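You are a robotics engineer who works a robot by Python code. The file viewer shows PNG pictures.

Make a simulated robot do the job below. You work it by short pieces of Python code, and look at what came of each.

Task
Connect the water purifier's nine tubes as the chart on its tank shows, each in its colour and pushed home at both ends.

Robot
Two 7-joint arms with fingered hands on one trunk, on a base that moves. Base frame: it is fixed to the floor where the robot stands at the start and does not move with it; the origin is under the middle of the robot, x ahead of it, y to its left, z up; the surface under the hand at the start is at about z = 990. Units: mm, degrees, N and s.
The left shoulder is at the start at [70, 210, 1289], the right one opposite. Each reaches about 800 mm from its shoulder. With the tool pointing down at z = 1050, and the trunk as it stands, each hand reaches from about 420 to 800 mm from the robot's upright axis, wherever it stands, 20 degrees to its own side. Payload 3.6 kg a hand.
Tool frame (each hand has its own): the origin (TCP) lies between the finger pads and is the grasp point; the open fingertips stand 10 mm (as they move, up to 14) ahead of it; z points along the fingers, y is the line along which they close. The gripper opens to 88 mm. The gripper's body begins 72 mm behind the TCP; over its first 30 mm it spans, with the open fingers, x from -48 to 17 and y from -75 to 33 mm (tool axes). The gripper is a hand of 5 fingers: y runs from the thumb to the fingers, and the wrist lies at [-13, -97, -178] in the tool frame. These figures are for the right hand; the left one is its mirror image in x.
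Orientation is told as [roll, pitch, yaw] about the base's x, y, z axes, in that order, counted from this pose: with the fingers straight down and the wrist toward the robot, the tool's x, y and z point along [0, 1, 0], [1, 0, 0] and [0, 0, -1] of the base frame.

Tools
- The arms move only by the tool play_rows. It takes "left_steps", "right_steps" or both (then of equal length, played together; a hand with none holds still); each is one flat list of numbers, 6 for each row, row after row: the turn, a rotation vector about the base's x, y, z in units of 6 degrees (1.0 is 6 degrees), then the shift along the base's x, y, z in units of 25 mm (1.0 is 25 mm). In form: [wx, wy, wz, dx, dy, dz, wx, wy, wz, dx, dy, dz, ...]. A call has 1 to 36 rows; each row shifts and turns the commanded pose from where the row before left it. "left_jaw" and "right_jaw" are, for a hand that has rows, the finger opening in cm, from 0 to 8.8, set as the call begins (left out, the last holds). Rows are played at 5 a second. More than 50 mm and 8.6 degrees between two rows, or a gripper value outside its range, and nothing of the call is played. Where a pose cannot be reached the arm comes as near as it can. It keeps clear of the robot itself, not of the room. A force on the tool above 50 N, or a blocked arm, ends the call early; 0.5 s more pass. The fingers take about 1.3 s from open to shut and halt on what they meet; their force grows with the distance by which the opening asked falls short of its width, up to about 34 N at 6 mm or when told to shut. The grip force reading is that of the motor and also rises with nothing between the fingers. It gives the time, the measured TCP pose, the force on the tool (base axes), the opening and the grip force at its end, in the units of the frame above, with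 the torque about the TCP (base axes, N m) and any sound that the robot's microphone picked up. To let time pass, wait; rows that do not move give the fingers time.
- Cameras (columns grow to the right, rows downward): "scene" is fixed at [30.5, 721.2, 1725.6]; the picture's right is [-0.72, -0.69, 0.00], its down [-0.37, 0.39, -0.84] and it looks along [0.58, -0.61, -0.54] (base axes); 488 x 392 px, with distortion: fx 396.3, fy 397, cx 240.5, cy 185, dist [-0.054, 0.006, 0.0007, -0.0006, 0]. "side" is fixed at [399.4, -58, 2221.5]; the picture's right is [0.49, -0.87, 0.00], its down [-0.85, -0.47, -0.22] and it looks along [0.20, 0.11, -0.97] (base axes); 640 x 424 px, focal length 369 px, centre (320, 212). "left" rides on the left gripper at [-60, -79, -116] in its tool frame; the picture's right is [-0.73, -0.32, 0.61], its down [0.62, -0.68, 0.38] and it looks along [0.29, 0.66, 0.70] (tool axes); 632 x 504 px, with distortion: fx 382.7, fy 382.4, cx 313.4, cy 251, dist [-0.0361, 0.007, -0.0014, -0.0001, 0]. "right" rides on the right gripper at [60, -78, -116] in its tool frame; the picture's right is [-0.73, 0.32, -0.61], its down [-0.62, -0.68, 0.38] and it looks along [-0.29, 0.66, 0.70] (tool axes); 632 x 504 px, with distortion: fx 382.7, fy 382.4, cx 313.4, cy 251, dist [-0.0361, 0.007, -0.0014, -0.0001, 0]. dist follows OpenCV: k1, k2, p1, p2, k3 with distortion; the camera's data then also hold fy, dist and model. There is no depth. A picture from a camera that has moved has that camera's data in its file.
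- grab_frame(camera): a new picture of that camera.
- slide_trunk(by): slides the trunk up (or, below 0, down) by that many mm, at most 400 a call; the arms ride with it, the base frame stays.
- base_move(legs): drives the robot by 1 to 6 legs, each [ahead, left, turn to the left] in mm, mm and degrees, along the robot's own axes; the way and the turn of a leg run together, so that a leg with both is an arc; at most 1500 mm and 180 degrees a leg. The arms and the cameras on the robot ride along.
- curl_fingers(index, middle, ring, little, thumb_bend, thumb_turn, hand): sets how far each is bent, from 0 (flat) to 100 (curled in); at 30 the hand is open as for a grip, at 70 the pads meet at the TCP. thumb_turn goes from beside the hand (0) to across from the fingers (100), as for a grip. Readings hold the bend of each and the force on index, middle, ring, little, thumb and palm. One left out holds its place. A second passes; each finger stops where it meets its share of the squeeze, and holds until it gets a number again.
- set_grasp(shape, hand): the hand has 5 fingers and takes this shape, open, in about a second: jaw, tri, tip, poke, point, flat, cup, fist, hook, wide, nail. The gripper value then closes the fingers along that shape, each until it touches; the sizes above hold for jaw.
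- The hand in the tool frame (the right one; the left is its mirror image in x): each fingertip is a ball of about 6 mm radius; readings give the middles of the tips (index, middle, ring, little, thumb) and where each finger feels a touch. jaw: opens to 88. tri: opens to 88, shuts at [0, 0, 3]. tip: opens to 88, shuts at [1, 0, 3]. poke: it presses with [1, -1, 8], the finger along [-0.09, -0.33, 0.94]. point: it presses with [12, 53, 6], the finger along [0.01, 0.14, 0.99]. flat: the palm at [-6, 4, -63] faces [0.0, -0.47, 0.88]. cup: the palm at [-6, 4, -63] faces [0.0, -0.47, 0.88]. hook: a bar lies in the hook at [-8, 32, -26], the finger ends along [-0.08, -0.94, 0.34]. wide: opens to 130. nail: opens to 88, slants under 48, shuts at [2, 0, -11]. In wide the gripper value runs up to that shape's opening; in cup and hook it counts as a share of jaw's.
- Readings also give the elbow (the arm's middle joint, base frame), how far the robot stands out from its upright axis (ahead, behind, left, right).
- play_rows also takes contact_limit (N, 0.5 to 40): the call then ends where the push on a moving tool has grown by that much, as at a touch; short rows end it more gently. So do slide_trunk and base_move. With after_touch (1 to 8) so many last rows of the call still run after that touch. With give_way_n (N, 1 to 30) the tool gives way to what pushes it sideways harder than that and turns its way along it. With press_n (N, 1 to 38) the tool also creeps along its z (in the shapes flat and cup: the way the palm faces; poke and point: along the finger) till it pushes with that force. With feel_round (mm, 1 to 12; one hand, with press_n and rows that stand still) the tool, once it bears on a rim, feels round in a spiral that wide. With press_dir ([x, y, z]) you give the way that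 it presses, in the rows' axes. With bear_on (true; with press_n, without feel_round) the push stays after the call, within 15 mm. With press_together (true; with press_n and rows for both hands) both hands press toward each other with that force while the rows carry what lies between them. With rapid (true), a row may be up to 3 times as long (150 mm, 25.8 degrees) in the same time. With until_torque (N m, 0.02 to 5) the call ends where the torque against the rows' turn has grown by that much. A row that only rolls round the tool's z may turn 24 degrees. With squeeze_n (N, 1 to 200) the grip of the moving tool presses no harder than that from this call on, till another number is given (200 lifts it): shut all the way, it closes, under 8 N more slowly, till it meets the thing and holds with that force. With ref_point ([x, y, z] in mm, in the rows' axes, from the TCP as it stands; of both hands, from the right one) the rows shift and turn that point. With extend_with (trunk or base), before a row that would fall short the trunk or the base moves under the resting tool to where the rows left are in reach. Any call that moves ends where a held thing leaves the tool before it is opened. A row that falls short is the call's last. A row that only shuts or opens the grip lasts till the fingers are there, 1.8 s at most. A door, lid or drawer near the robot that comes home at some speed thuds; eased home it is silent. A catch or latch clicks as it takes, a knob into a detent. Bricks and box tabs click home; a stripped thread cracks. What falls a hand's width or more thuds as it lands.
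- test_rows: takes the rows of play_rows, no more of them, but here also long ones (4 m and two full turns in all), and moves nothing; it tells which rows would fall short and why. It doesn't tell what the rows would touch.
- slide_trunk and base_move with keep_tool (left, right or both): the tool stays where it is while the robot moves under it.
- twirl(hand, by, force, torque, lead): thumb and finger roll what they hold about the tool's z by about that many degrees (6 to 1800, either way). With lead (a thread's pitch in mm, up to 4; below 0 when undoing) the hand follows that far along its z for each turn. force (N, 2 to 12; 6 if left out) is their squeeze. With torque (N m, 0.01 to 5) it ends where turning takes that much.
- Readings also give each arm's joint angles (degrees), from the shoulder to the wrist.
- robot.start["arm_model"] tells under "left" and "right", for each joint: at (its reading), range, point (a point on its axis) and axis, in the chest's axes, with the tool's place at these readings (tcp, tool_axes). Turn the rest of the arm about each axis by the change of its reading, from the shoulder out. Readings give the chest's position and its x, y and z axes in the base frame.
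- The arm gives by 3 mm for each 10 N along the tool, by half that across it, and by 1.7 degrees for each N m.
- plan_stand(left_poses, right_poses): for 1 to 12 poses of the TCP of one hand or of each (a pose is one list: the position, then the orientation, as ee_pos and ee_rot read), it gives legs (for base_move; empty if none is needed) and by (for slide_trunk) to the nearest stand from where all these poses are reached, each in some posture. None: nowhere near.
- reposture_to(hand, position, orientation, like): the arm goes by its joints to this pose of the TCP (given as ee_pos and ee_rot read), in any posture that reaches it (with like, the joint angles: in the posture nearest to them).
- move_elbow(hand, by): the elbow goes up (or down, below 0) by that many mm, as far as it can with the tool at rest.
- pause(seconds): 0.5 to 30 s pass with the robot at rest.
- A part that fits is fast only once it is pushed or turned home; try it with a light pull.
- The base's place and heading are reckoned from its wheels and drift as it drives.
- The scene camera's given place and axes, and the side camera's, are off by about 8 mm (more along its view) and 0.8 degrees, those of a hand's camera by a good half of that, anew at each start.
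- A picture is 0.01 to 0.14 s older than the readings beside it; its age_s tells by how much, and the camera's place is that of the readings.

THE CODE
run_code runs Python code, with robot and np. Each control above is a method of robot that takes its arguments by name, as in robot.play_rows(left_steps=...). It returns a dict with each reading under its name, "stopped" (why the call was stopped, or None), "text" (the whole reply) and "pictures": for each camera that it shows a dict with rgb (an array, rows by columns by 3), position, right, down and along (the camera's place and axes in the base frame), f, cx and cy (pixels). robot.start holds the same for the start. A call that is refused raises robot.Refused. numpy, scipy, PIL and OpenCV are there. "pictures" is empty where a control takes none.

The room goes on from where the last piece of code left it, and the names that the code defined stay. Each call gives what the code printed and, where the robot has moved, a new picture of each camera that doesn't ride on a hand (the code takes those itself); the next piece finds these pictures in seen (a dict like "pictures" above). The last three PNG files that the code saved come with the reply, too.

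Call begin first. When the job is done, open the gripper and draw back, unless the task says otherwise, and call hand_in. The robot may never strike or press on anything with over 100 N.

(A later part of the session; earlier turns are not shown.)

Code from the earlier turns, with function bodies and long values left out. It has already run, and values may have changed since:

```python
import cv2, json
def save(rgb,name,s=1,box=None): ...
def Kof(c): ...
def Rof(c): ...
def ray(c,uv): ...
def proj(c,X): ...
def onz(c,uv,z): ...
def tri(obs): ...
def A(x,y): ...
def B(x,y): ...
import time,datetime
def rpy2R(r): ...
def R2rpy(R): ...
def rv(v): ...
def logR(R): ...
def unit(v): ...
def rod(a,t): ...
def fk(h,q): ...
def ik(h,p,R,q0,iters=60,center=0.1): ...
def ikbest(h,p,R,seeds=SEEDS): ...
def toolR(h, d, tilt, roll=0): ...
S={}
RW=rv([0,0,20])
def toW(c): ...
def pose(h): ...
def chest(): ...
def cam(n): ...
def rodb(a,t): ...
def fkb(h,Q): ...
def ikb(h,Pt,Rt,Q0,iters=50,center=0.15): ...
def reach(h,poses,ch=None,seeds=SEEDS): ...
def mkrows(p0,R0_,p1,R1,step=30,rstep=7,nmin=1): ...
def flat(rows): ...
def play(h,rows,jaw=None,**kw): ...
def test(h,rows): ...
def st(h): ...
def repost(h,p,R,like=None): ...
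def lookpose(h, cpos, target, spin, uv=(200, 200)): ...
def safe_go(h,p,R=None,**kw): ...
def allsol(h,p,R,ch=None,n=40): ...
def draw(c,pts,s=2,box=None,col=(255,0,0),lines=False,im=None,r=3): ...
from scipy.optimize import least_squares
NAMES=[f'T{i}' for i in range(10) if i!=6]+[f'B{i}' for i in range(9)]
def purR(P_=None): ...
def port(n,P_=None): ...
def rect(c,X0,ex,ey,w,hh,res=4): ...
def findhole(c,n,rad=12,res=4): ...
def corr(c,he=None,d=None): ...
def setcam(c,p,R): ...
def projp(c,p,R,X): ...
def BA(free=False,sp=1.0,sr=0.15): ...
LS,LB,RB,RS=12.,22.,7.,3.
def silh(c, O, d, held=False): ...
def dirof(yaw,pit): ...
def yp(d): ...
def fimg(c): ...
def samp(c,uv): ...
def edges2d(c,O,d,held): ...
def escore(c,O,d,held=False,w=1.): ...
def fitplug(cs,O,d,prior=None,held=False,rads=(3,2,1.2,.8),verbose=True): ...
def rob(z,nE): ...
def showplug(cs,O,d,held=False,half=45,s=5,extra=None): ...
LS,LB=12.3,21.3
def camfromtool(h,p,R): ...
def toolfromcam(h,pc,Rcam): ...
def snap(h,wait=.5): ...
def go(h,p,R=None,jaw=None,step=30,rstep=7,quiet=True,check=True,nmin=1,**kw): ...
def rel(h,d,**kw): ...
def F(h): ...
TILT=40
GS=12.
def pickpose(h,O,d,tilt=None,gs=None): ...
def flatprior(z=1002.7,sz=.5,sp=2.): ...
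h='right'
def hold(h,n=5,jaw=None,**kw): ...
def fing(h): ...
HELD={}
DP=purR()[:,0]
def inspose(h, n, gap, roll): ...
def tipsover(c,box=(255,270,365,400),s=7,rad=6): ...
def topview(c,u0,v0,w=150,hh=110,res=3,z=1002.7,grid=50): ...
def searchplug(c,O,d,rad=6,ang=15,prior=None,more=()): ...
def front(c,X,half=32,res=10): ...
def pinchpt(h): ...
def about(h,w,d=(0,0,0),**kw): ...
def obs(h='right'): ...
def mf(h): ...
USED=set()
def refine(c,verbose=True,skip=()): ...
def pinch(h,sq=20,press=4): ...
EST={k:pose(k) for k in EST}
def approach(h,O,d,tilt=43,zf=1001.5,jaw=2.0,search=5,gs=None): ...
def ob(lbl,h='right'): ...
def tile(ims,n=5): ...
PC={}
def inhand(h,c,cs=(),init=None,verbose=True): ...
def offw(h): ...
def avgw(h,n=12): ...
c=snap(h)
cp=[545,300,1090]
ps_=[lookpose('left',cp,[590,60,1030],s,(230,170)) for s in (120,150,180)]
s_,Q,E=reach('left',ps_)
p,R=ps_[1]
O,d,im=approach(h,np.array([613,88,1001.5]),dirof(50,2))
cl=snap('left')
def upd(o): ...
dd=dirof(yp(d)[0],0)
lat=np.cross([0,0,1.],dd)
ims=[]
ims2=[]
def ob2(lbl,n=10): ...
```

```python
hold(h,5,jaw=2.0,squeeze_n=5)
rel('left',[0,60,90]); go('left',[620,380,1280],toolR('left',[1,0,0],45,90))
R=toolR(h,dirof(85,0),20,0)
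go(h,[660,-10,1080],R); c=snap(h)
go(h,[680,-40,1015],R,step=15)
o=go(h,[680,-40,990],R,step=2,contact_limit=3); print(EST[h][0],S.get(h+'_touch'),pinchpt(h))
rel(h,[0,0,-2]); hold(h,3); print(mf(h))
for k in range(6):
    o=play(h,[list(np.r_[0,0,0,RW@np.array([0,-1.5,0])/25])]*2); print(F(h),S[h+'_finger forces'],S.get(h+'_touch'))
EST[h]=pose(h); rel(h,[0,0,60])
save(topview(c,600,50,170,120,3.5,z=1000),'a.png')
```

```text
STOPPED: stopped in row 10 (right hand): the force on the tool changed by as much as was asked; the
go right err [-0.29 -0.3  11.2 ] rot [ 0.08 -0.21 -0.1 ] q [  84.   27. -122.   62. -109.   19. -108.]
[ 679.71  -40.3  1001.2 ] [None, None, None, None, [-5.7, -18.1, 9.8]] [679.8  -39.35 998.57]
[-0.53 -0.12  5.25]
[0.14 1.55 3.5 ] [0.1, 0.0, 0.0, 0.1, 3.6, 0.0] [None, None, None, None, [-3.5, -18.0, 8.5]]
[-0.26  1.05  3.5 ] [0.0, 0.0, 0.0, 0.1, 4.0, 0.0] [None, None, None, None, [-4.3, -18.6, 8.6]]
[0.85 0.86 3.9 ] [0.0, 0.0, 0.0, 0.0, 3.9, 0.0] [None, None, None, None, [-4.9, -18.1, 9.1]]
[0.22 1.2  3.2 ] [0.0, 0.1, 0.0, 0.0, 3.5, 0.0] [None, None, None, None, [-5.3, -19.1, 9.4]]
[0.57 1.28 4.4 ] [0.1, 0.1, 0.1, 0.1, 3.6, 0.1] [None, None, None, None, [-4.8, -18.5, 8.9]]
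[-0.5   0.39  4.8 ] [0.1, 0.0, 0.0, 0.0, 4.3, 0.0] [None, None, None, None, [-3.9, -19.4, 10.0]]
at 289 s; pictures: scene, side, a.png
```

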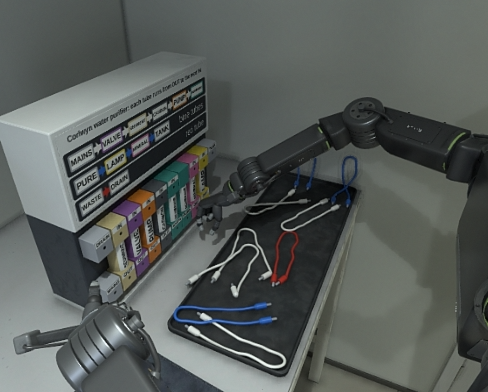

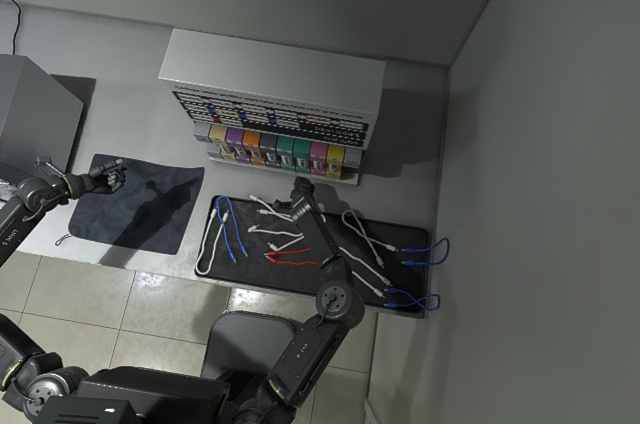

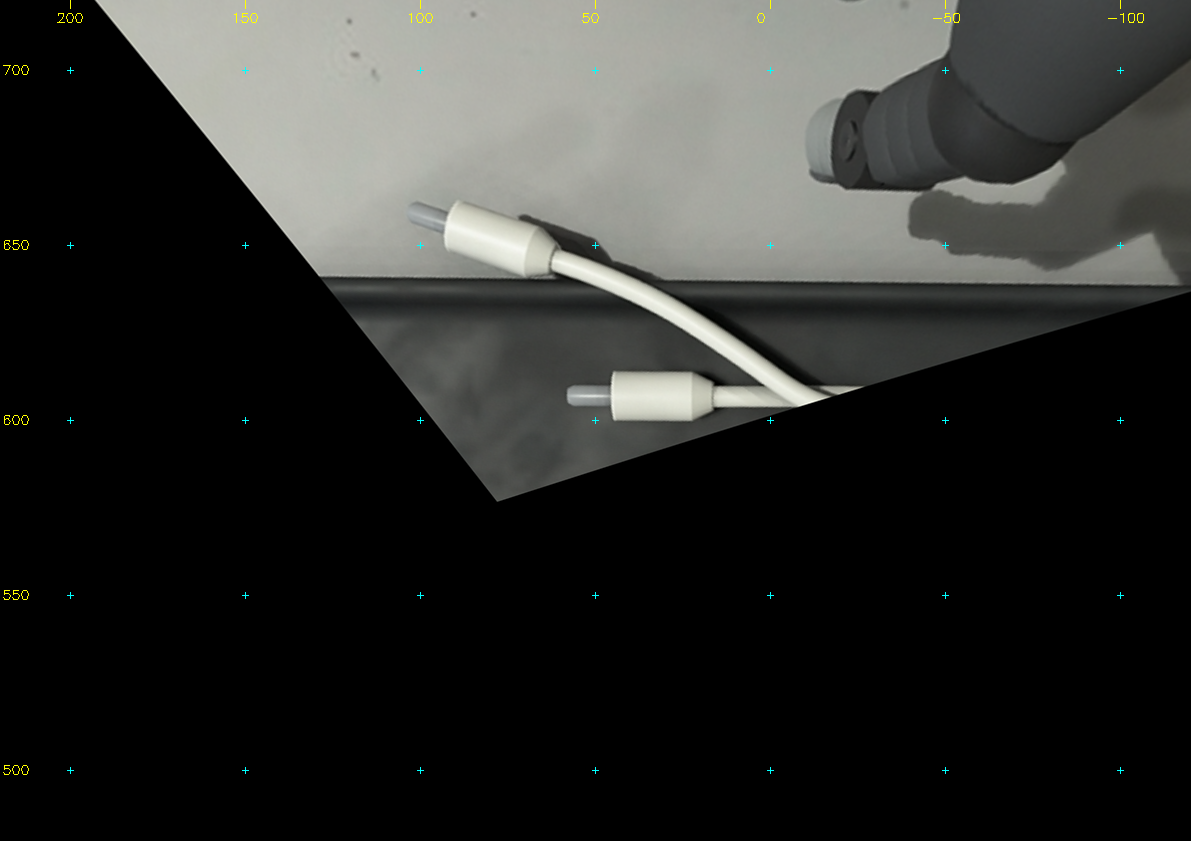

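```python
go('right',[600,-120,1200],toolR('right',dirof(60,0),40,20))
go('left',[520,330,1400],toolR('left',[1,0,0],45,90))
for cv in (260,300,340):
    print(cv,[[int(x) for x in reach('right',[(np.array([742,20,1062]),toolR('right',DP,38,r)) for r in (0,10,20)]+[(np.array([742,70,1192]),toolR('right',DP,38,r)) for r in (0,40,80)]+[(np.array([700,70,1000]),toolR('right',dirof(y,0),43,0)) for y in (-15,0,30)],ch=(np.array([cu,cv,cz]),np.eye(3)))[0]] for cu,cz in ((0,1289),(0,1370),(30,1370))])
o=upd(robot.base_move(legs=[[10,200,0]],contact_limit=15)); EST={k:pose(k) for k in EST}
print(S['robot x, y, heading'],chest()[0])
c=snap('right'); save(c['rgb'],'a.png',1.5)
for n in NAMES:
    f=findhole(c,n,12)
    if f: print(n,f[1:],end='; ')
```

```text
go right err [-0.07 -1.2  -4.5 ] rot [-0.24  0.14  0.1 ] q [ 108.   58. -117.   98.  -93.   40.  -88.]
260 [[9, 8, 9, 1, 13, 32, 3, 9, 19], [15, 14, 12, 4, 2, 31, -5, 13, 28], [11, 11, 11, 3, 1, 32, 6, 12, 27]]
300 [[11, 11, 10, 2, 13, 32, 6, 11, 21], [18, 16, 15, 6, 12, 35, 11, 16, 32], [14, 13, 11, 3, 13, 31, 9, 15, 29]]
340 [[13, 13, 13, 5, 22, 27, 8, 14, 23], [20, 18, 17, 8, 29, 32, 13, 19, 35], [16, 15, 12, 5, 13, 36, 11, 18, 31]]
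[-93.2, 287.4, 19.4] [  13.43  302.66 1369.2 ]
T0 (np.float32(27.018612), array([ 7.08, -0.14]), np.float32(6.82936)); T1 (np.float32(31.124542), array([ 6.83, -0.22]), np.float32(7.077006)); T2 (np.float32(20.265331), array([ 6.64, -0.16]), np.float32(6.6171093)); T3 (np.float32(21.964691), array([ 6.44, -0.31]), np.float32(7.156133)); T4 (np.float32(11.316691), array([ 6.29, -0.35]), np.float32(7.2153883)); T5 (np.float32(15.783051), array([ 6.22, -0.38]), np.float32(6.7656703)); B0 (np.float32(16.301218), array([ 7.28, -1.03]), np.float32(7.152681)); B1 (np.float32(20.850533), array([ 7.07, -1.06]), np.float32(7.1316676)); B2 (np.float32(11.605171), array([ 6.85, -1.03]), np.float32(6.5034437)); B3 (np.float32(14.407901), array([ 6.58, -1.07]), np.float32(7.091434)); B4 (np.float32(4.4136453), array([ 6.43, -1.43]), np.float32(6.6149826)); B5 (np.float32(9.722603), array([ 6.15, -1.  ]), np.float32(6.5356073)); B7 (np.float32(14.363902), array([ 5.93, -1.08]), np.float32(6.934341)); B8 (np.float32(13.480373), array([ 5.85, -1.07]), np.float32(7.264822));
at 298 s; pictures: scene, side, a.png
```

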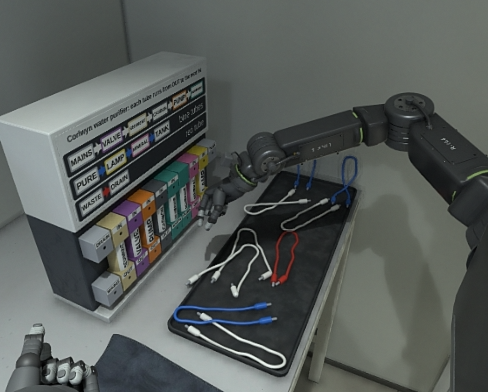

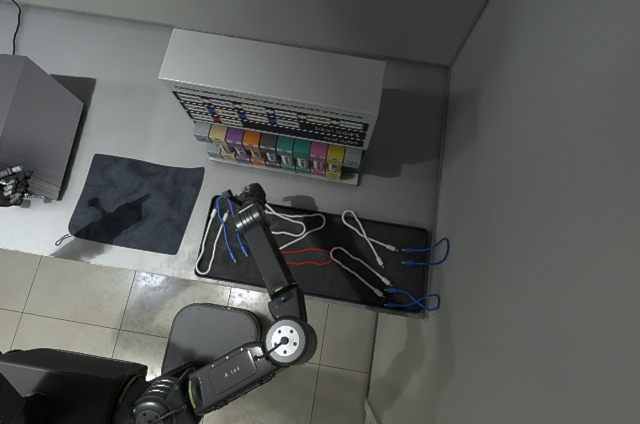

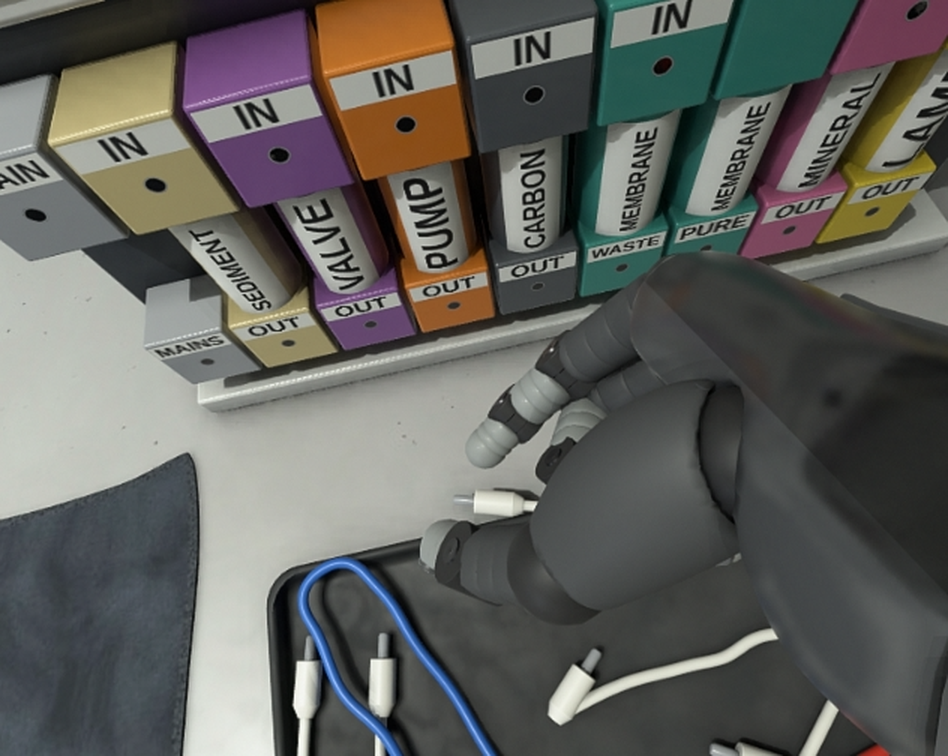

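```python
RW0=RW.copy(); TW=np.zeros(3)
def toW(c):
    c=dict(c); fixed=np.asarray(c['rgb']).shape[0]!=504
    R_,T_=(RW0,np.zeros(3)) if fixed else (RW,TW)
    c['position']=R_.T@(np.array(c['position'],float)-T_)
    for k in ['right','down','along']: c[k]=R_.T@np.array(c[k],float)
    return c
def pose(h): return RW.T@(np.array(S[h+'_ee_pos'],float)-TW), RW.T@rpy2R(S[h+'_ee_rot'])
def chest():
    C=np.array(S['chest axes']).T; u,s,vt=np.linalg.svd(C); return RW.T@(np.array(S['chest position'],float)-TW), RW.T@(u@vt)
def repost(h,p,R,like=None):
    a=dict(hand=h,position=[float(x) for x in RW@np.array(p,float)+TW],orientation=[float(x) for x in R2rpy(RW@R)])
    if like is not None: a['like']=[float(x) for x in like]
    o=upd(robot.reposture_to(**a)); EST[h]=pose(h); st(h); return o
def st(h):
    p,R=pose(h); print(h,'p',p,'q',np.round(S[h+'_joint angles']),'elb',np.round(RW.T@(np.array(S[h+'_elbow'])-TW)),'F',RW.T@np.array(S[h+'_wrist_force']),'open',S[h+'_opening'],'grip',S[h+'_grasp_force'])
def reloc(c,rad=12):
    global RW,TW
    ob={}
    for n in NAMES:
        if n in USED: continue
        f=findhole(c,n,rad)
        if f and 5.8<f[3]<9 and f[1]>4: ob[n]=f[0]
    if len(ob)<3: print('reloc: too few holes',list(ob)); return
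    p0,R0_=c['position'].copy(),Rof(c); X=np.array([port(n) for n in ob]); U=np.array(list(ob.values()))
    f=lambda x:np.r_[((projp(c,p0+x[:3],rv(x[3:])@R0_,X)-U)/.25).ravel(),x/np.array([10,10,.8,.05,.05,.6])]
    s=least_squares(f,np.zeros(6),loss='soft_l1'); s=least_squares(f,s.x,loss=lambda z:rob(z,2*len(ob))); x=s.x
    Rz=rv([0,0,x[5]]); t=p0+[x[0],x[1],0]-Rz@p0   # new = Rz old + t
    RW=RW@Rz.T; TW=TW-RW@t
    for k in EST: EST[k]=(Rz@EST[k][0]+t,Rz@EST[k][1])
    setcam(c,p0+x[:3],rv(x[3:])@R0_); c['tp'],c['tR']=toolfromcam(c['name'],c['position'],Rof(c)); EST[c['name']]=(c['tp'],c['tR'])
    print('reloc',len(ob),x,'res %.2f'%(np.sqrt(np.median(s.fun[:2*len(ob)]**2))*.25),'chest',chest()[0])
reloc(c)
O=np.array([657,92,1000.]); d=dirof(72,0)
p,R=pickpose(h,O,d,tilt=43)
go(h,p+[0,0,50]-d*50,R); c1=snap(h); refine(c1)
go(h,p+[0,0,25]-d*20,rv(d*25)@R); c2=snap(h); refine(c2)
O,d,inl=searchplug(c1,O,d,prior=flatprior(1000,5,10),more=[c2])
save(showplug([c1,c2],O,d),'a.png')
```

```text
reloc 14 [-0.41  6.29  0.33  0.05  0.03  0.02] res 0.07 chest [  13.64  308.64 1369.  ]
refine ['B0', 'B1', 'B2', 'B3', 'B4', 'B5', 'B6', 'B7'] [ 0.45  0.37  0.72  0.05 -0.01  0.01] res 0.04
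refine ['B1', 'B2', 'B3', 'B4'] [ 0.15  0.87  0.17  0.01 -0.    0.01] res 0.04
plug O [660.45  91.65 996.63] yaw,pitch [69.3 -0.4] inliers 0.51
at 304 s; pictures: scene, side, a.png
```

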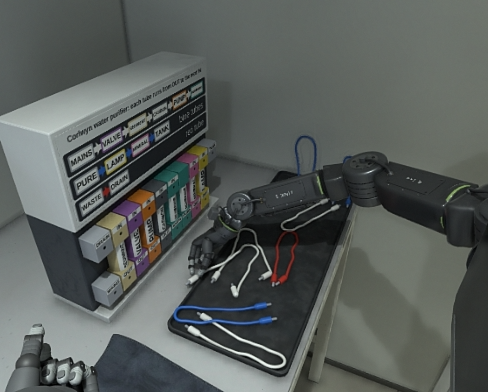

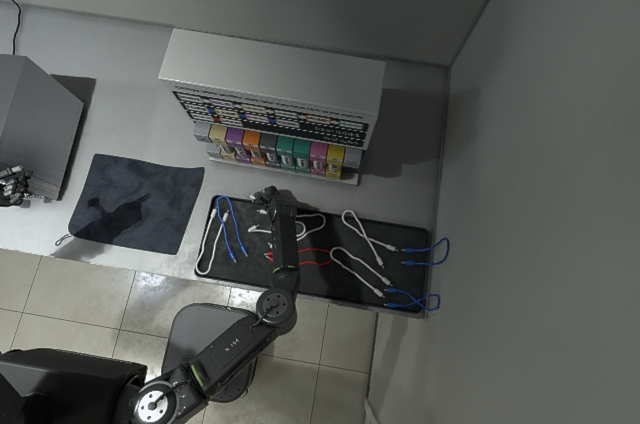

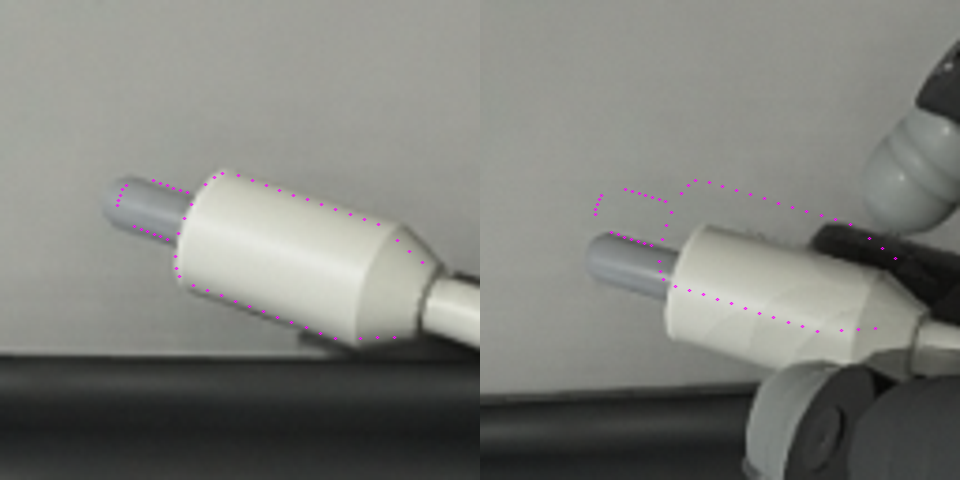

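```python
def stereoplug(c1,c2,O,d,zs,pits=(-15,-5,5,15)):
    o=c1['position']; best=[]
    for z in zs:
        Oz=o+(O-o)*(z-o[2])/(O[2]-o[2])
        # keep the direction's picture in view 1, vary its depth
        v=unit(Oz-o)
        for a in pits:
            dz=unit(d+v*np.tan(np.radians(a))); best.append((escore(c1,Oz,dz,w=1.5)+escore(c2,Oz,dz,w=1.5),Oz,dz))
    best.sort(key=lambda t:-t[0]); res=[fitplug([c1,c2],b[1],b[2],verbose=False) for b in best[:3]]; res.sort(key=lambda t:-t[2])
    print('stereo O',res[0][0],np.round(yp(res[0][1]),1),'inl %.2f'%res[0][2]); return res[0]
O,d,inl=stereoplug(c1,c2,O,d,np.arange(995,1030,1.5))
save(showplug([c1,c2],O,d),'a.png')
```

```text
stereo O [ 651.01   86.11 1012.24] [72.   4.1] inl 0.74
at 304 s; pictures: a.png
```

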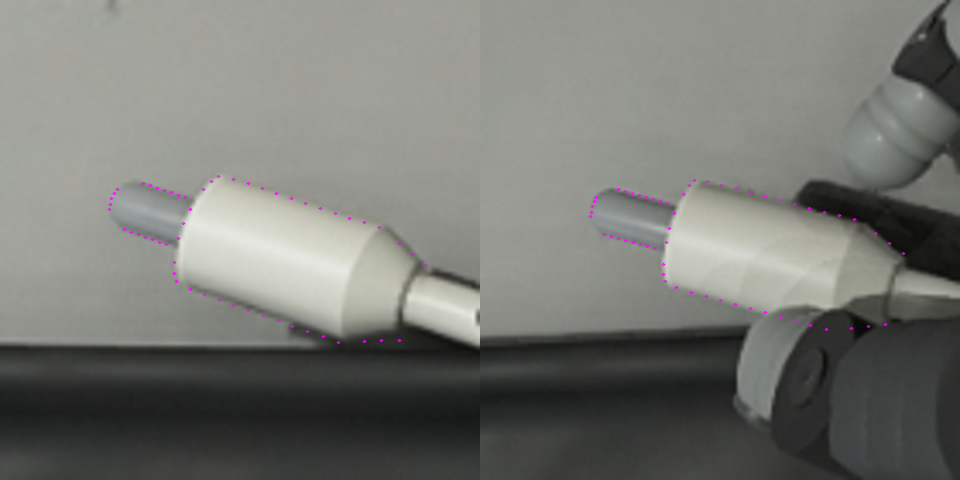

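```python
PINCH=np.array([0,0,3.4])
R=toolR(h,d,41,12); p=O-GS*d-R@PINCH
go(h,p+[0,0,14],R,step=12,jaw=2.0)
go(h,p+[0,0,5],R,step=4,contact_limit=2)
c3=snap(h); refine(c3); O,d,inl=fitplug([c1,c2,c3],O,d,rads=(1.2,.8))
p=O-GS*d-R@PINCH
o=go(h,p+[0,0,-.5],R,step=1.5,contact_limit=1.5); print(EST[h][0]-p,S.get(h+'_touch'))
c4=snap(h); a1=showplug([c4],O,d)
hold(h,5,jaw=0,squeeze_n=5); fing(h); HELD.pop(h,None)
a2=inhand(h,snap(h,0))
rel(h,[0,0,15],step=8,jaw=0,squeeze_n=11); fing(h)
a3=inhand(h,snap(h,0))
save(np.hstack([a1,a2,a3]),'a.png')
```

```text
refine ['B0', 'B1', 'B2', 'B3', 'B4', 'B5'] [ 0.4   0.89  0.84  0.04 -0.01  0.02] res 0.05
plug O [ 651.01   86.08 1012.24] yaw,pitch [72.1  4.1] inliers 0.73
STOPPED: stopped in row 4 (right hand): the force on the tool changed by as much as was asked; the 
[0.24 0.11 0.59] None
open 9.0 grip 5.1 ff [4.7, 0.1, 0.1, 1.5, 5.6, 0.1] tips [1.4, 8.6, 3.6] [-0.5, -12.8, 3.0] F [-0.78  0.5   1.1 ]
  in hand: O [ 7.8  -2.41 11.03] tilt 48.1 side -0.4 grip s 10.8 out -0.9 pc [-0.08 -2.38  3.65] inl 0.76
open 7.0 grip 10.8 ff [10.7, 0.0, 0.1, 0.0, 10.8, 0.0] tips [1.4, 8.6, 3.4] [-0.7, -10.4, 2.7] F [0.36 0.4  0.8 ]
  in hand: O [ 7.45 -1.07 11.86] tilt 49.6 side -1.5 grip s 11.1 out 0.4 pc [ 0.57 -0.75  3.1 ] inl 0.72
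at 311 s; pictures: scene, side, a.png
```

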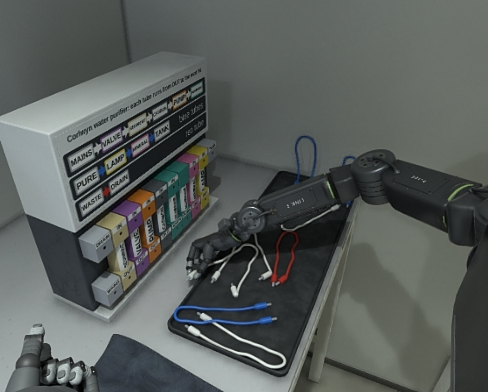

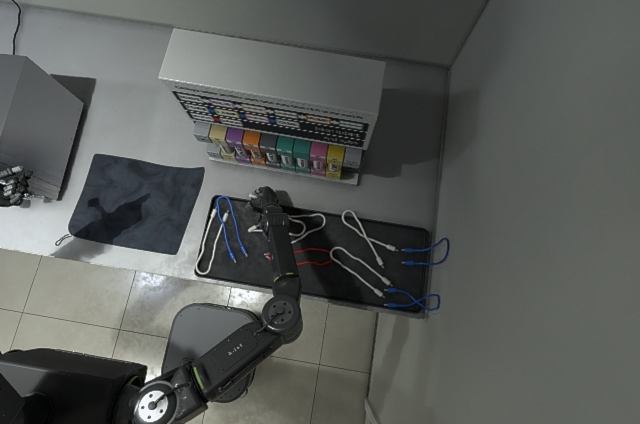

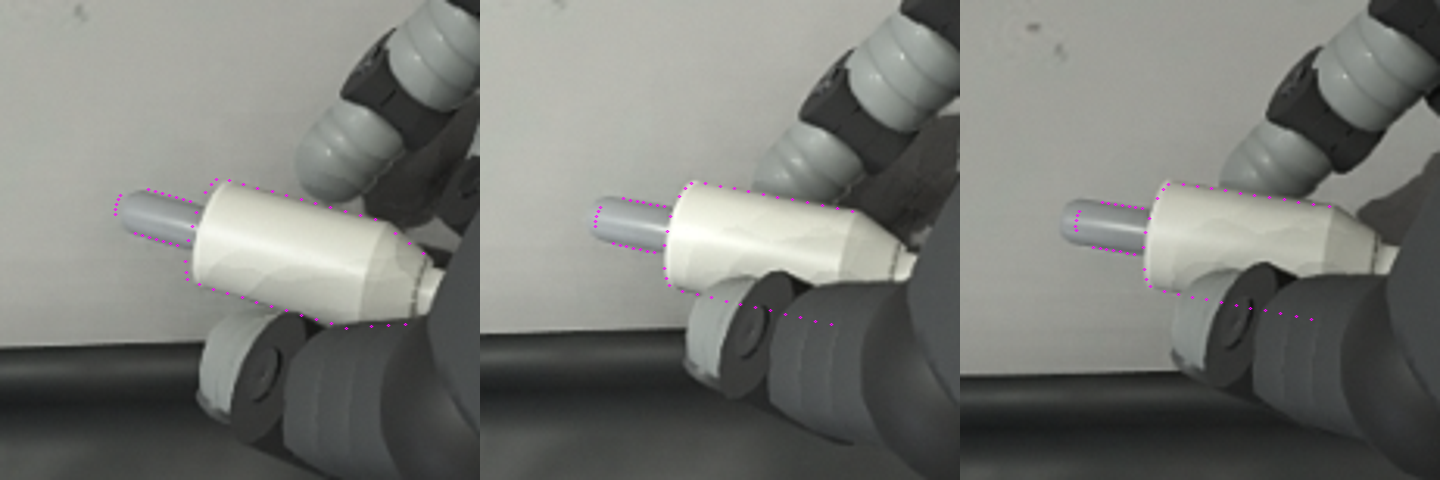

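```python
ims=[]
def ob(lbl,h='right',lim=3.2):
    print(lbl,S['time'],S[h+'_finger forces'][0],S[h+'_finger forces'][4]); c=snap(h,0); ims.append(cv2.resize(inhand(h,c),(380,380)))
    if S[h+'_finger forces'][4]<1: raise RuntimeError('lost')
    if offw(h)>lim: raise RuntimeError('creep')
    return c
try:
    for P_,y in [([655,70,1055],58),([675,52,1060],40),([695,35,1060],20),([708,21,1060],-1.4)]:
        R=toolR(h,dirof(y,0),41,10); go(h,np.array(P_)-R@PINCH,R,step=12,rstep=4); c=ob(y)
except RuntimeError as e: print(str(e)[:300])
save(tile(ims,4),'a.png'); save(c['rgb'],'b.png',1.5)
```

```text
58 312.9 10.7 10.7
  in hand: O [ 8.34 -1.06 11.35] tilt 47.2 side -0.6 grip s 10.5 out 0.4 pc [ 1.5  -1.    3.38] inl 0.68
40 314.6 10.8 10.8
  in hand: O [ 8.86 -1.19 11.08] tilt 42.4 side -1.3 grip s 10.6 out 0.7 pc [ 1.5  -0.97  3.37] inl 0.72
20 318.0 10.8 10.8
  in hand: O [10.33 -2.1  10.72] tilt 32.2 side -4.9 grip s 11.8 out 1.6 pc [ 1.2  -1.12  3.05] inl 0.63
-1.4 320.3 10.8 10.9
  in hand: O [ 8.61 -1.22 11.37] tilt 44.0 side -2.3 grip s 10.5 out 1.0 pc [ 1.8  -0.8   3.35] inl 0.62
at 320 s; pictures: scene, side, a.png, b.png
```

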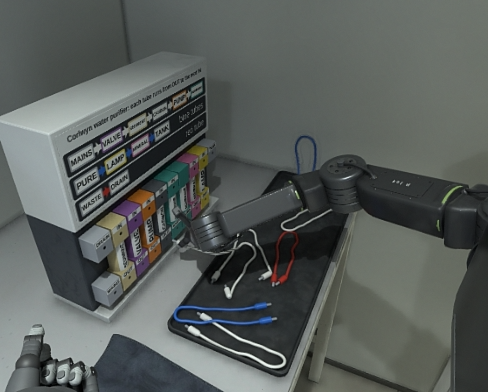

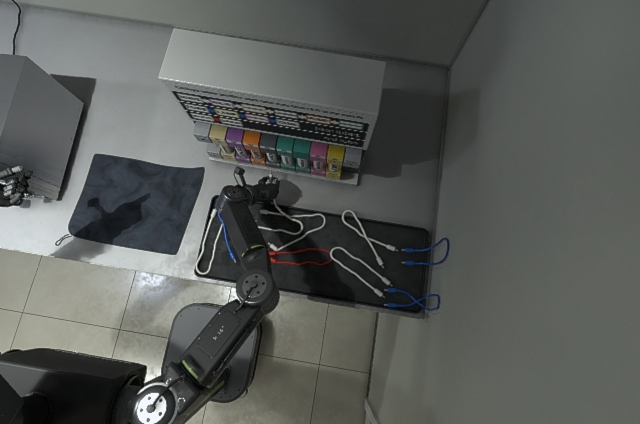

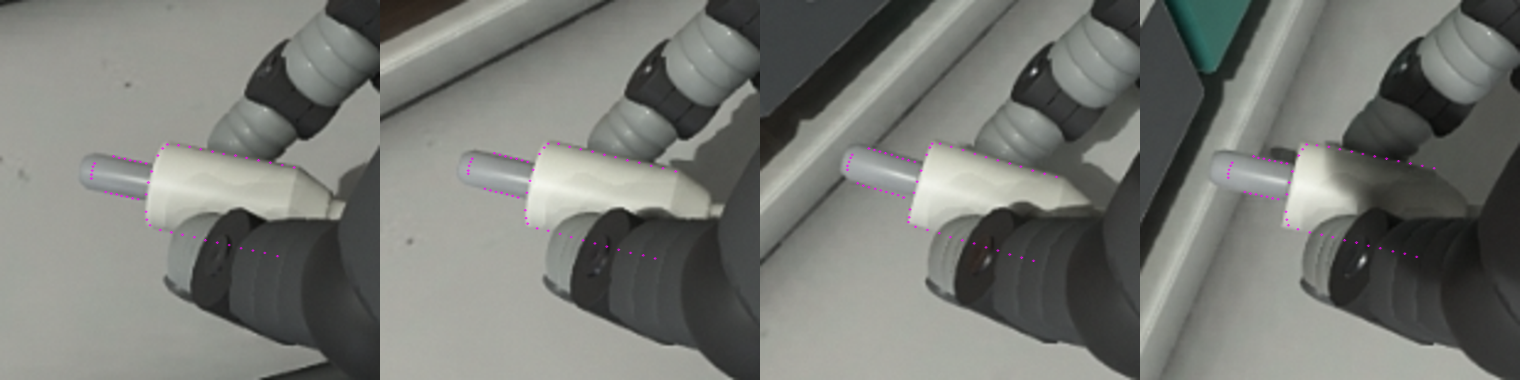

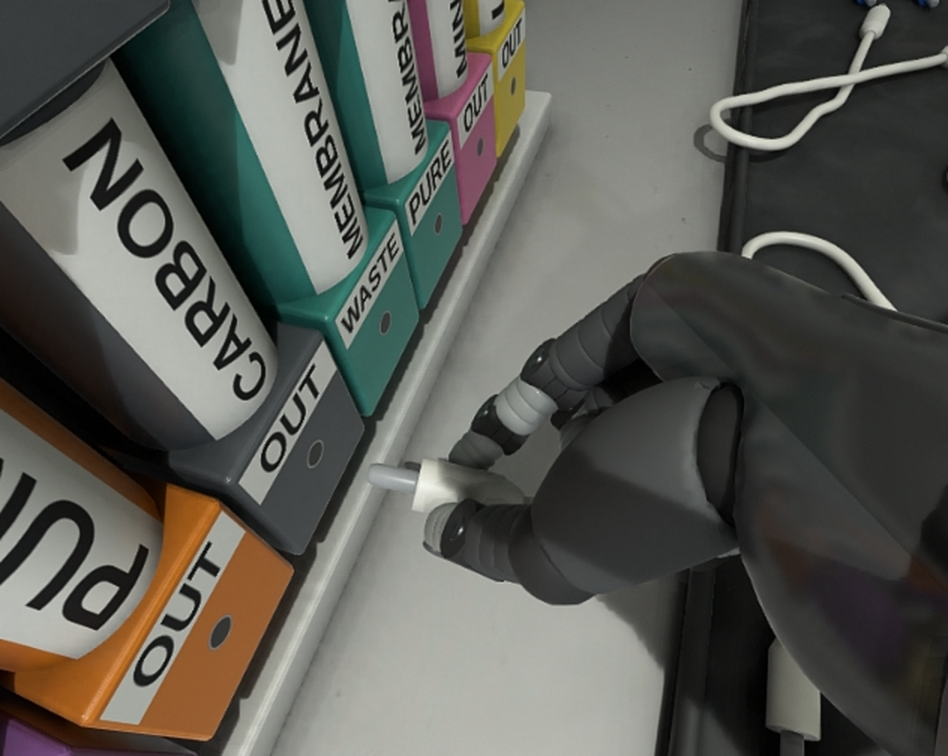

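```python
cp=[690,390,1110]
ps_=[lookpose('left',cp,[735,20,1080],s,(230,170)) for s in range(90,211,30)]
s_,Q,E=reach('left',ps_)
for i in range(len(ps_)): print(90+30*i,round(s_[i]),np.round(Q[i]),np.round(ps_[i][0]),np.round(E[i,5]))
st('left')
```

```text
90 -70 [  56.   -4.  -38.    9.  -51.   79. -166.] [ 648.  249. 1070.] [ 596.  448. 1067.]
120 -30 [  57.   -4.  -44.    7.  -42.   77. -137.] [ 642.  246. 1103.] [ 598.  443. 1073.]
150 17 [  56.    4.  -58.   26.  -28.   64. -102.] [ 653.  245. 1135.] [ 607.  439. 1099.]
180 30 [ 60.  11. -72.  40. -14.  51. -69.] [ 678.  246. 1157.] [ 610.  436. 1140.]
210 29 [ 66.   8. -76.  33. -14.  52. -36.] [ 711.  249. 1164.] [ 632.  436. 1173.]
left p [ 531.53  525.51 1401.4 ] q [108.  77. -85. 118. -74.  55.  -2.] elb [ 177.  810. 1403.] F [-0.09  0.03  0.4 ] open 13.6 grip 0.0
at 320 s; pictures: none, as the robot has not moved
```

```python
p,R=lookpose('left',[680,410,1130],[735,20,1070],180,(230,170)); print(p)
go('left',p,R,step=45,rstep=8)
cl=snap('left'); refine(cl); c=snap(h,0); refine(c,skip=['B4'])
Ot,dt=HELD[h]; O=c['tp']+c['tR']@Ot; d=c['tR']@dt
O,d,inl=stereoplug(c,cl,O,d,O[2]+np.arange(-4,4.1,1),pits=(-25,-18,-10,0,10))
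Ot=c['tR'].T@(O-c['tp']); dt=c['tR'].T@d; print(Ot,dt,np.degrees(np.arctan2(dt[2],dt[0])),np.degrees(np.arcsin(dt[1])),S['time']); fing(h)
save(showplug([c,cl],O,d),'a.png'); save(cl['rgb'],'b.png',1.5)
```

```text
[ 671.61  262.69 1167.02]
refine ['T0', 'B0'] [-1.18 -0.66  0.92 -0.01 -0.01 -0.02] res 0.03
refine ['B3', 'B5', 'B6', 'B7', 'B8'] [-0.09 -0.79  1.16 -0.04 -0.    0.04] res 0.09
stereo O [ 720.53   20.55 1063.99] [-6.3  1.7] inl 0.66
[12.13 -2.21  8.16] [0.78 0.08 0.62] 38.63751902701695 4.585668850569935 326.6
open 6.7 grip 11.2 ff [10.5, 0.1, 0.1, 0.0, 10.6, 0.0] tips [2.6, 9.4, 4.2] [3.3, -12.3, 2.5] F [ 0.58  0.43 -0.3 ]
at 327 s; pictures: scene, side, a.png, b.png
```

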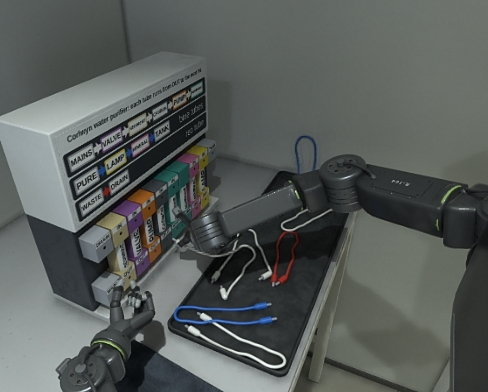

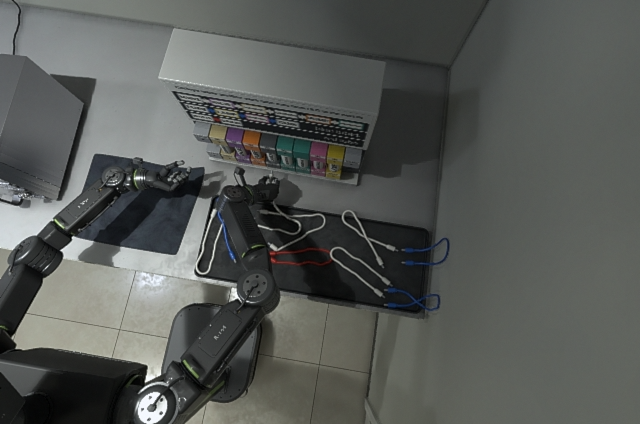

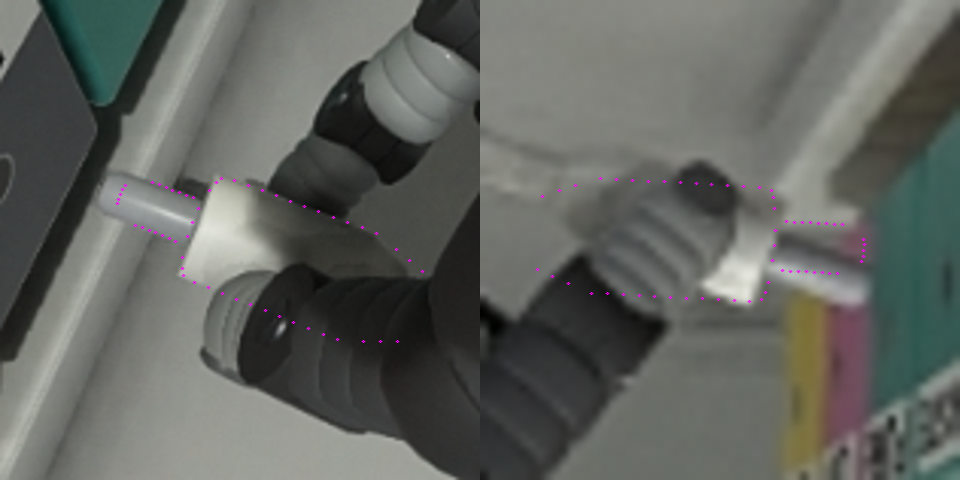

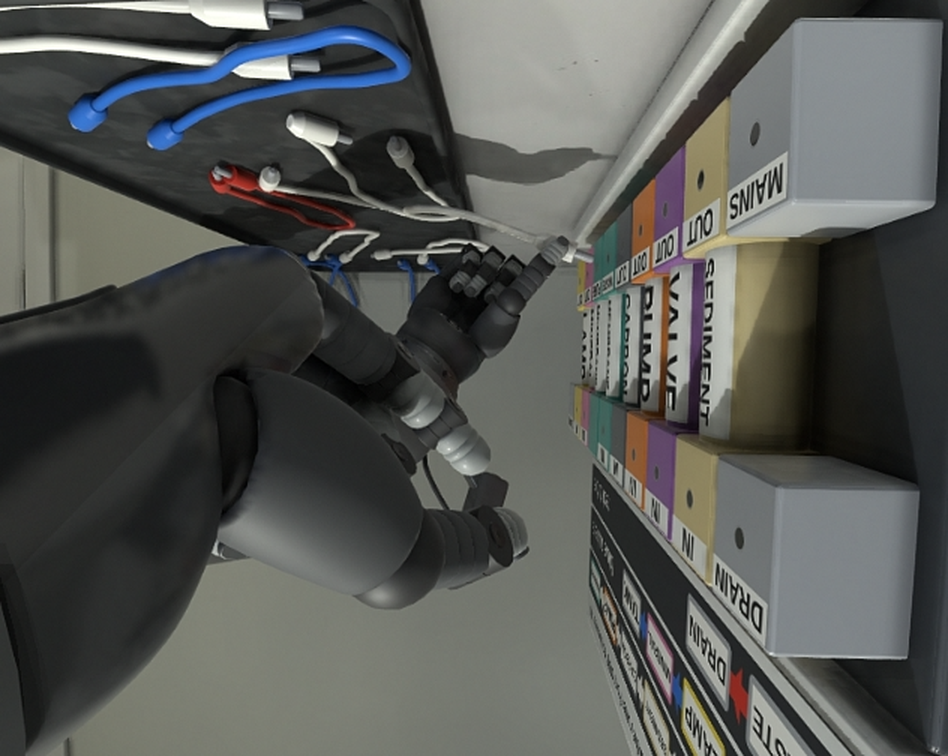

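```python
from scipy.optimize import minimize
def projf(c,X):
    K,d=Kof(c); Xc=(X-c['position'])@c.setdefault('_R',Rof(c)) if False else (X-c['position'])@np.array([c['right'],c['down'],c['along']]).T
    x=Xc[...,0]/Xc[...,2]; y=Xc[...,1]/Xc[...,2]; r2=x*x+y*y; f=1+d[0]*r2+d[1]*r2*r2
    return np.stack([K[0,0]*(x*f+2*d[2]*x*y+d[3]*(r2+2*x*x))+K[0,2],K[1,1]*(y*f+d[2]*(r2+2*y*y)+2*d[3]*x*y)+K[1,2]],-1)
def nrm(v): return v/np.linalg.norm(v,axis=-1,keepdims=True)
def scoreb(c,O,d,held=True,w=.8,back=8):
    # batch edge score; O,d: (N,3)
    v=nrm(O-c['position']); n=nrm(np.cross(v,d)); m=np.cross(d,n); m*=-np.sign((m*v).sum(1))[:,None]
    vd=(v*d).sum(1); sm=np.where(vd<0,-1.,1.); k=np.abs(vd)/np.sqrt(1-vd**2); s0=np.minimum(1.2+np.where(vd<0,0,k*6.3),LS-3); one=np.ones(len(O))
    P_=[];N_=[];Wt=[]
    for sg in(1,-1):
        for s in ([-1,-3,-5,-8,-12,-16,-20] ): P_.append([s*one,sg*RB*one,0*one]);N_.append([0,sg,0]);Wt.append(1. if (s>-6 or not held) else .4)
        for f in np.linspace(0,1,5): P_.append([s0+(LS-2.5-s0)*f,sg*RS*one,0*one]);N_.append([0,sg,0]);Wt.append(1.)
        if not held:
            for s in (-24,-27): P_.append([s*one,sg*(RB+(s+LB)*3/8)*one,0*one]);N_.append([-.35,sg,0]);Wt.append(1.)
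    for a in [-70,-55,-40,40,55,70]:
        t=np.radians(a); P_.append([0*one,RB*np.sin(t)*one,sm*RB*np.cos(t)]);N_.append([1,0,0]);Wt.append(1.)
    for a in [-60,-30,0,30,60]:
        t=np.radians(a); P_.append([LS*one,2*np.sin(t)*one,sm*2*np.cos(t)]);N_.append([1,.6*np.sin(t),0]);Wt.append(1.6)
    P_=np.array(P_).transpose(2,0,1); Bm=np.stack([d,n,m],1); X=O[:,None]+P_@Bm; Nn=np.array(N_,float)[None]@Bm
    a=projf(c,X); nn=nrm(projf(c,X+.1*Nn)-a); g=np.linalg.norm(samp(c,a+w*nn)-samp(c,a-w*nn),axis=-1)
    Wt=np.array(Wt); return (np.log1p(g/6)*Wt).sum(1)/Wt.sum()
def cem(cs,O,d,sp=2.,sa=10.,held=True,logp=None,n=1500,iters=7,seed=0,pivot=0.):
    rng=np.random.default_rng(seed); d=unit(d); e1=unit(np.cross(d,[0.01,0.02,1.])); e2=np.cross(e1,d); O=np.array(O,float)
    sg=np.array([sp]*3+[sa]*2); X=rng.normal(size=(n*3,5))*sg
    def un(X):
        D=nrm(d+np.radians(X[:,3:4])*e1+np.radians(X[:,4:5])*e2); return O-pivot*d+X[:,:3]+pivot*D,D
    for it in range(iters):
        Ob,Db=un(X); w=[2.,1.6,1.3,1.,.8,.7,.7,.7][it]
        s=sum(scoreb(c,Ob,Db,held,w) for c in cs)/len(cs)
        if logp: s=s+logp(Ob,Db)
        E=X[np.argsort(-s)[:60]]; best=X[s.argmax()]; sb=s.max()
        X=E[rng.integers(0,60,n)]+rng.multivariate_normal(np.zeros(5),np.cov(E.T)*.25+np.diag((sg*.04)**2),n); X[0]=best
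    Ob,Db=un(best[None]); return Ob[0],Db[0],sb
t0=time.time()
for seed in (0,1):
    O,d,sb=cem([c,cl],O,dirof(0,10),2,10,seed=seed,pivot=0); print(O,yp(d),sb,time.time()-t0)
Ot=c['tR'].T@(O-c['tp']); dt=c['tR'].T@d; print(Ot,dt,np.degrees(np.arctan2(dt[2],dt[0])),np.degrees(np.arcsin(dt[1])))
O1,d1,sb=cem([c],O,dirof(0,10),1,10); print('single',O1,yp(d1),sb)
save(showplug([c,cl],O,d),'a.png')
```

```text
[ 721.82   20.92 1065.3 ] (np.float64(0.49279005260996095), np.float64(17.89812218011562)) 1.7276443055415727 1.0949220657348633
[ 721.84   20.94 1065.32] (np.float64(0.5696426687125181), np.float64(17.8797539132321)) 1.7283918158072664 2.118853807449341
[13.92 -2.85  8.08] [ 0.91 -0.08  0.4 ] 23.811849969855796 -4.776276422784874
single [ 721.11   21.79 1067.68] (np.float64(0.6050325163316941), np.float64(17.880650652105643)) 1.5374278755611683
at 327 s; pictures: a.png
```

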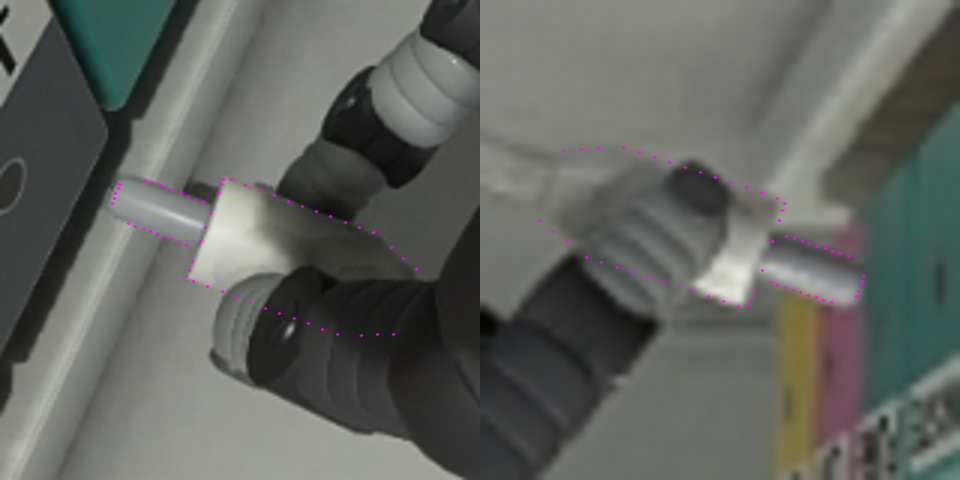

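```python
def meas(h,other=True,skip=(),sp=1.2,sa=7,n=900,verbose=True,wait=0):
    s=1 if h=='right' else -1; oh='left' if h=='right' else 'right'
    c=snap(h,wait); refine(c,False,skip); cs=[c]
    if other:
        co=snap(oh,0); refine(co,False,skip); cs.append(co)
    p,R=c['tp'],c['tR']; pts_=[c['tips'][0],c['tips'][4]]; t=S.get(h+'_touch')
    if t and t[0] and t[4]: pts_+=[t[0],t[4]]
    pc=np.mean(pts_,0); PC[h]=pc
    if h not in HELD:
        t=np.radians(TILT-3); dt=np.array([s*np.cos(t),0,np.sin(t)]); HELD[h]=(pc+GS*dt,dt)
    Ot,dt=HELD[h]
    def logp(O,D):
        Ot=(O-p)@R; Dt=D@R; g=Ot-((Ot-pc)*Dt).sum(1)[:,None]*Dt
        return -.02*((g[:,1]-pc[1])/.6)**2/len(cs)-.01*(Dt[:,1]/.1)**2/len(cs)
    O,d,sb=cem(cs,p+R@Ot,R@dt,sp,sa,logp=logp,n=n,pivot=0)
    Ot=R.T@(O-p); dt=R.T@d; HELD[h]=(Ot,dt)
    if verbose: print('  t%.0f tip'%S['time'],O+LS*d,'yaw,pit',np.round(yp(d),1),'tilt %.1f side %.1f s %.1f out %.1f score %.2f'%(np.degrees(np.arctan2(dt[2],s*dt[0])),np.degrees(np.arcsin(dt[1])),(Ot-pc)@dt,offw(h),sb),'ff',S[h+'_finger forces'][0],S[h+'_finger forces'][4],'F',F(h))
    return O,d,cs
def tiperr(n,O,d): return purR().T@(O+LS*d-port(n))
n='B4'; HELD[h]=(Ot,dt); EST[h]=(c['tp'],c['tR'])
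def tipto(h,n,off,R=None,**kw):
    Ot,dt=HELD[h]; R=EST[h][1] if R is None else R
    return go(h,port(n)+purR()@np.array(off,float)-R@(Ot+LS*dt),R,**kw)
ims=[]
tipto(h,n,[-4,0,-.8],rv([0,0,-2])@rv([0,3,0])@EST[h][1],step=6,rstep=2)
O,d,cs=meas(h,skip=[n]); print('err',tiperr(n,O,d)); ims.append(showplug(cs,O,d,True,extra=[port(n)]))
tipto(h,n,[-1,0,-.3],step=2)
o=tipto(h,n,[3,0,0],step=.8,contact_limit=2.5)
O,d,cs=meas(h,skip=[n]); print('err',tiperr(n,O,d)); ims.append(showplug(cs,O,d,True,extra=[port(n)]))
save(np.hstack(ims),'a.png')
```

```text
t332 tip [ 747.47   21.4  1057.67] yaw,pit [ 0.9 13.2] tilt 25.8 side -6.6 s 12.7 out 0.7 score 1.74 ff 10.5 10.7 F [-0.8  -0.45  1.1 ]
err [-5.19  0.94 -2.89]
STOPPED: stopped in row 6 (right hand): the force on the tool changed by as much as was asked; the 
  t336 tip [ 753.82   20.72 1061.18] yaw,pit [ 1.2 17.1] tilt 22.0 side -7.4 s 11.6 out 1.6 score 1.38 ff 11.3 10.6 F [-1.61 -0.91 -0.9 ]
err [1.17 0.42 0.62]
at 336 s; pictures: scene, side, a.png
```

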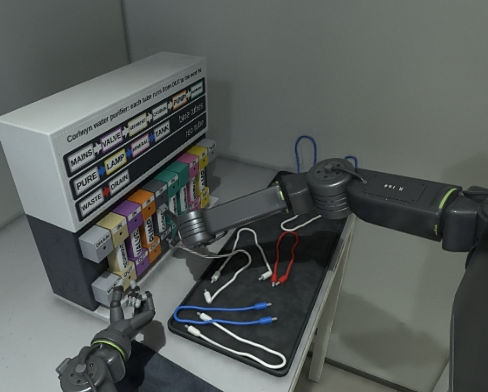

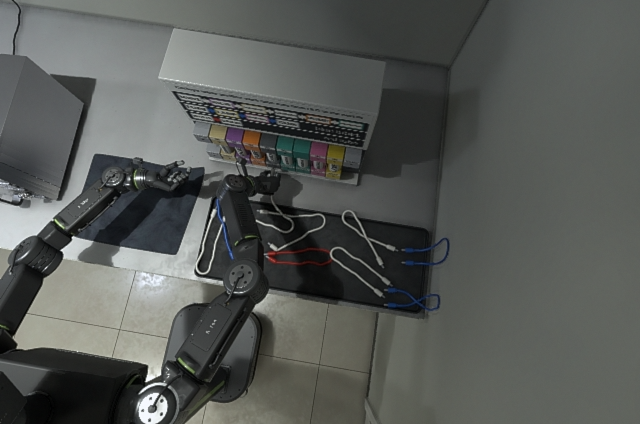

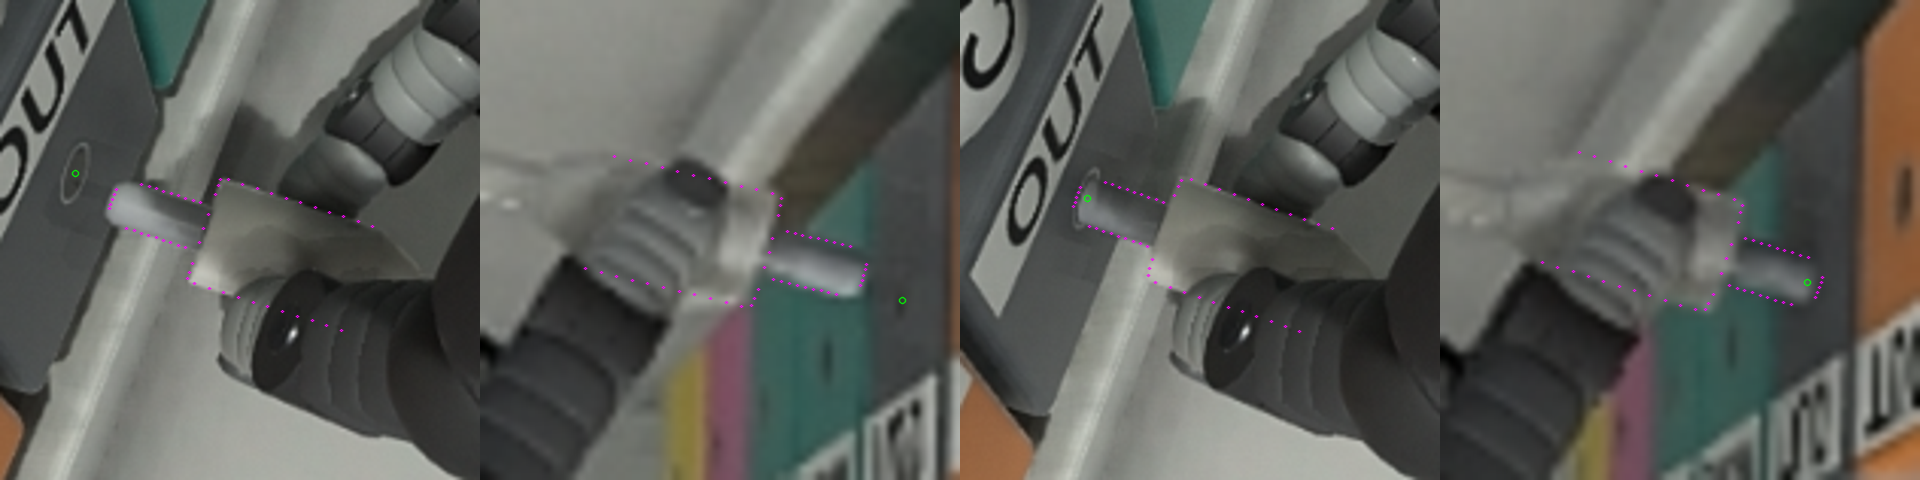

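```python
ims=[]
def pinchw(h): return EST[h][0]+EST[h][1]@PC[h]
print('pinch rel',purR().T@(O-11.6*d-port(n)))
for k in range(3):
    o=rel(h,[0,0.1,2.0],step=.7,contact_limit=4)
    O,d,cs=meas(h,skip=[n]); print('err',tiperr(n,O,d)); ims.append(showplug(cs,O,d,True,extra=[port(n)]))
save(tile(ims,2),'a.png')
```

```text
pinch rel [-21.65  -0.62  -6.4 ]
  t337 tip [ 753.08   20.55 1060.77] yaw,pit [ 0.2 12.4] tilt 26.5 side -5.8 s 10.4 out 1.3 score 1.35 ff 10.9 9.8 F [-0.75 -2.07 -2.4 ]
err [0.44 0.23 0.21]
  t338 tip [ 752.96   20.66 1061.23] yaw,pit [ 1.7 10.8] tilt 28.4 side -6.9 s 10.5 out 2.1 score 1.37 ff 10.8 9.6 F [-1.51 -0.94 -1.5 ]
err [0.31 0.34 0.67]
  t339 tip [ 753.07   20.66 1061.15] yaw,pit [0.9 5.4] tilt 33.6 side -5.5 s 10.1 out 1.5 score 1.37 ff 10.4 9.1 F [-2.19 -1.33 -2.  ]
err [0.43 0.34 0.59]
at 340 s; pictures: scene, side, a.png
```

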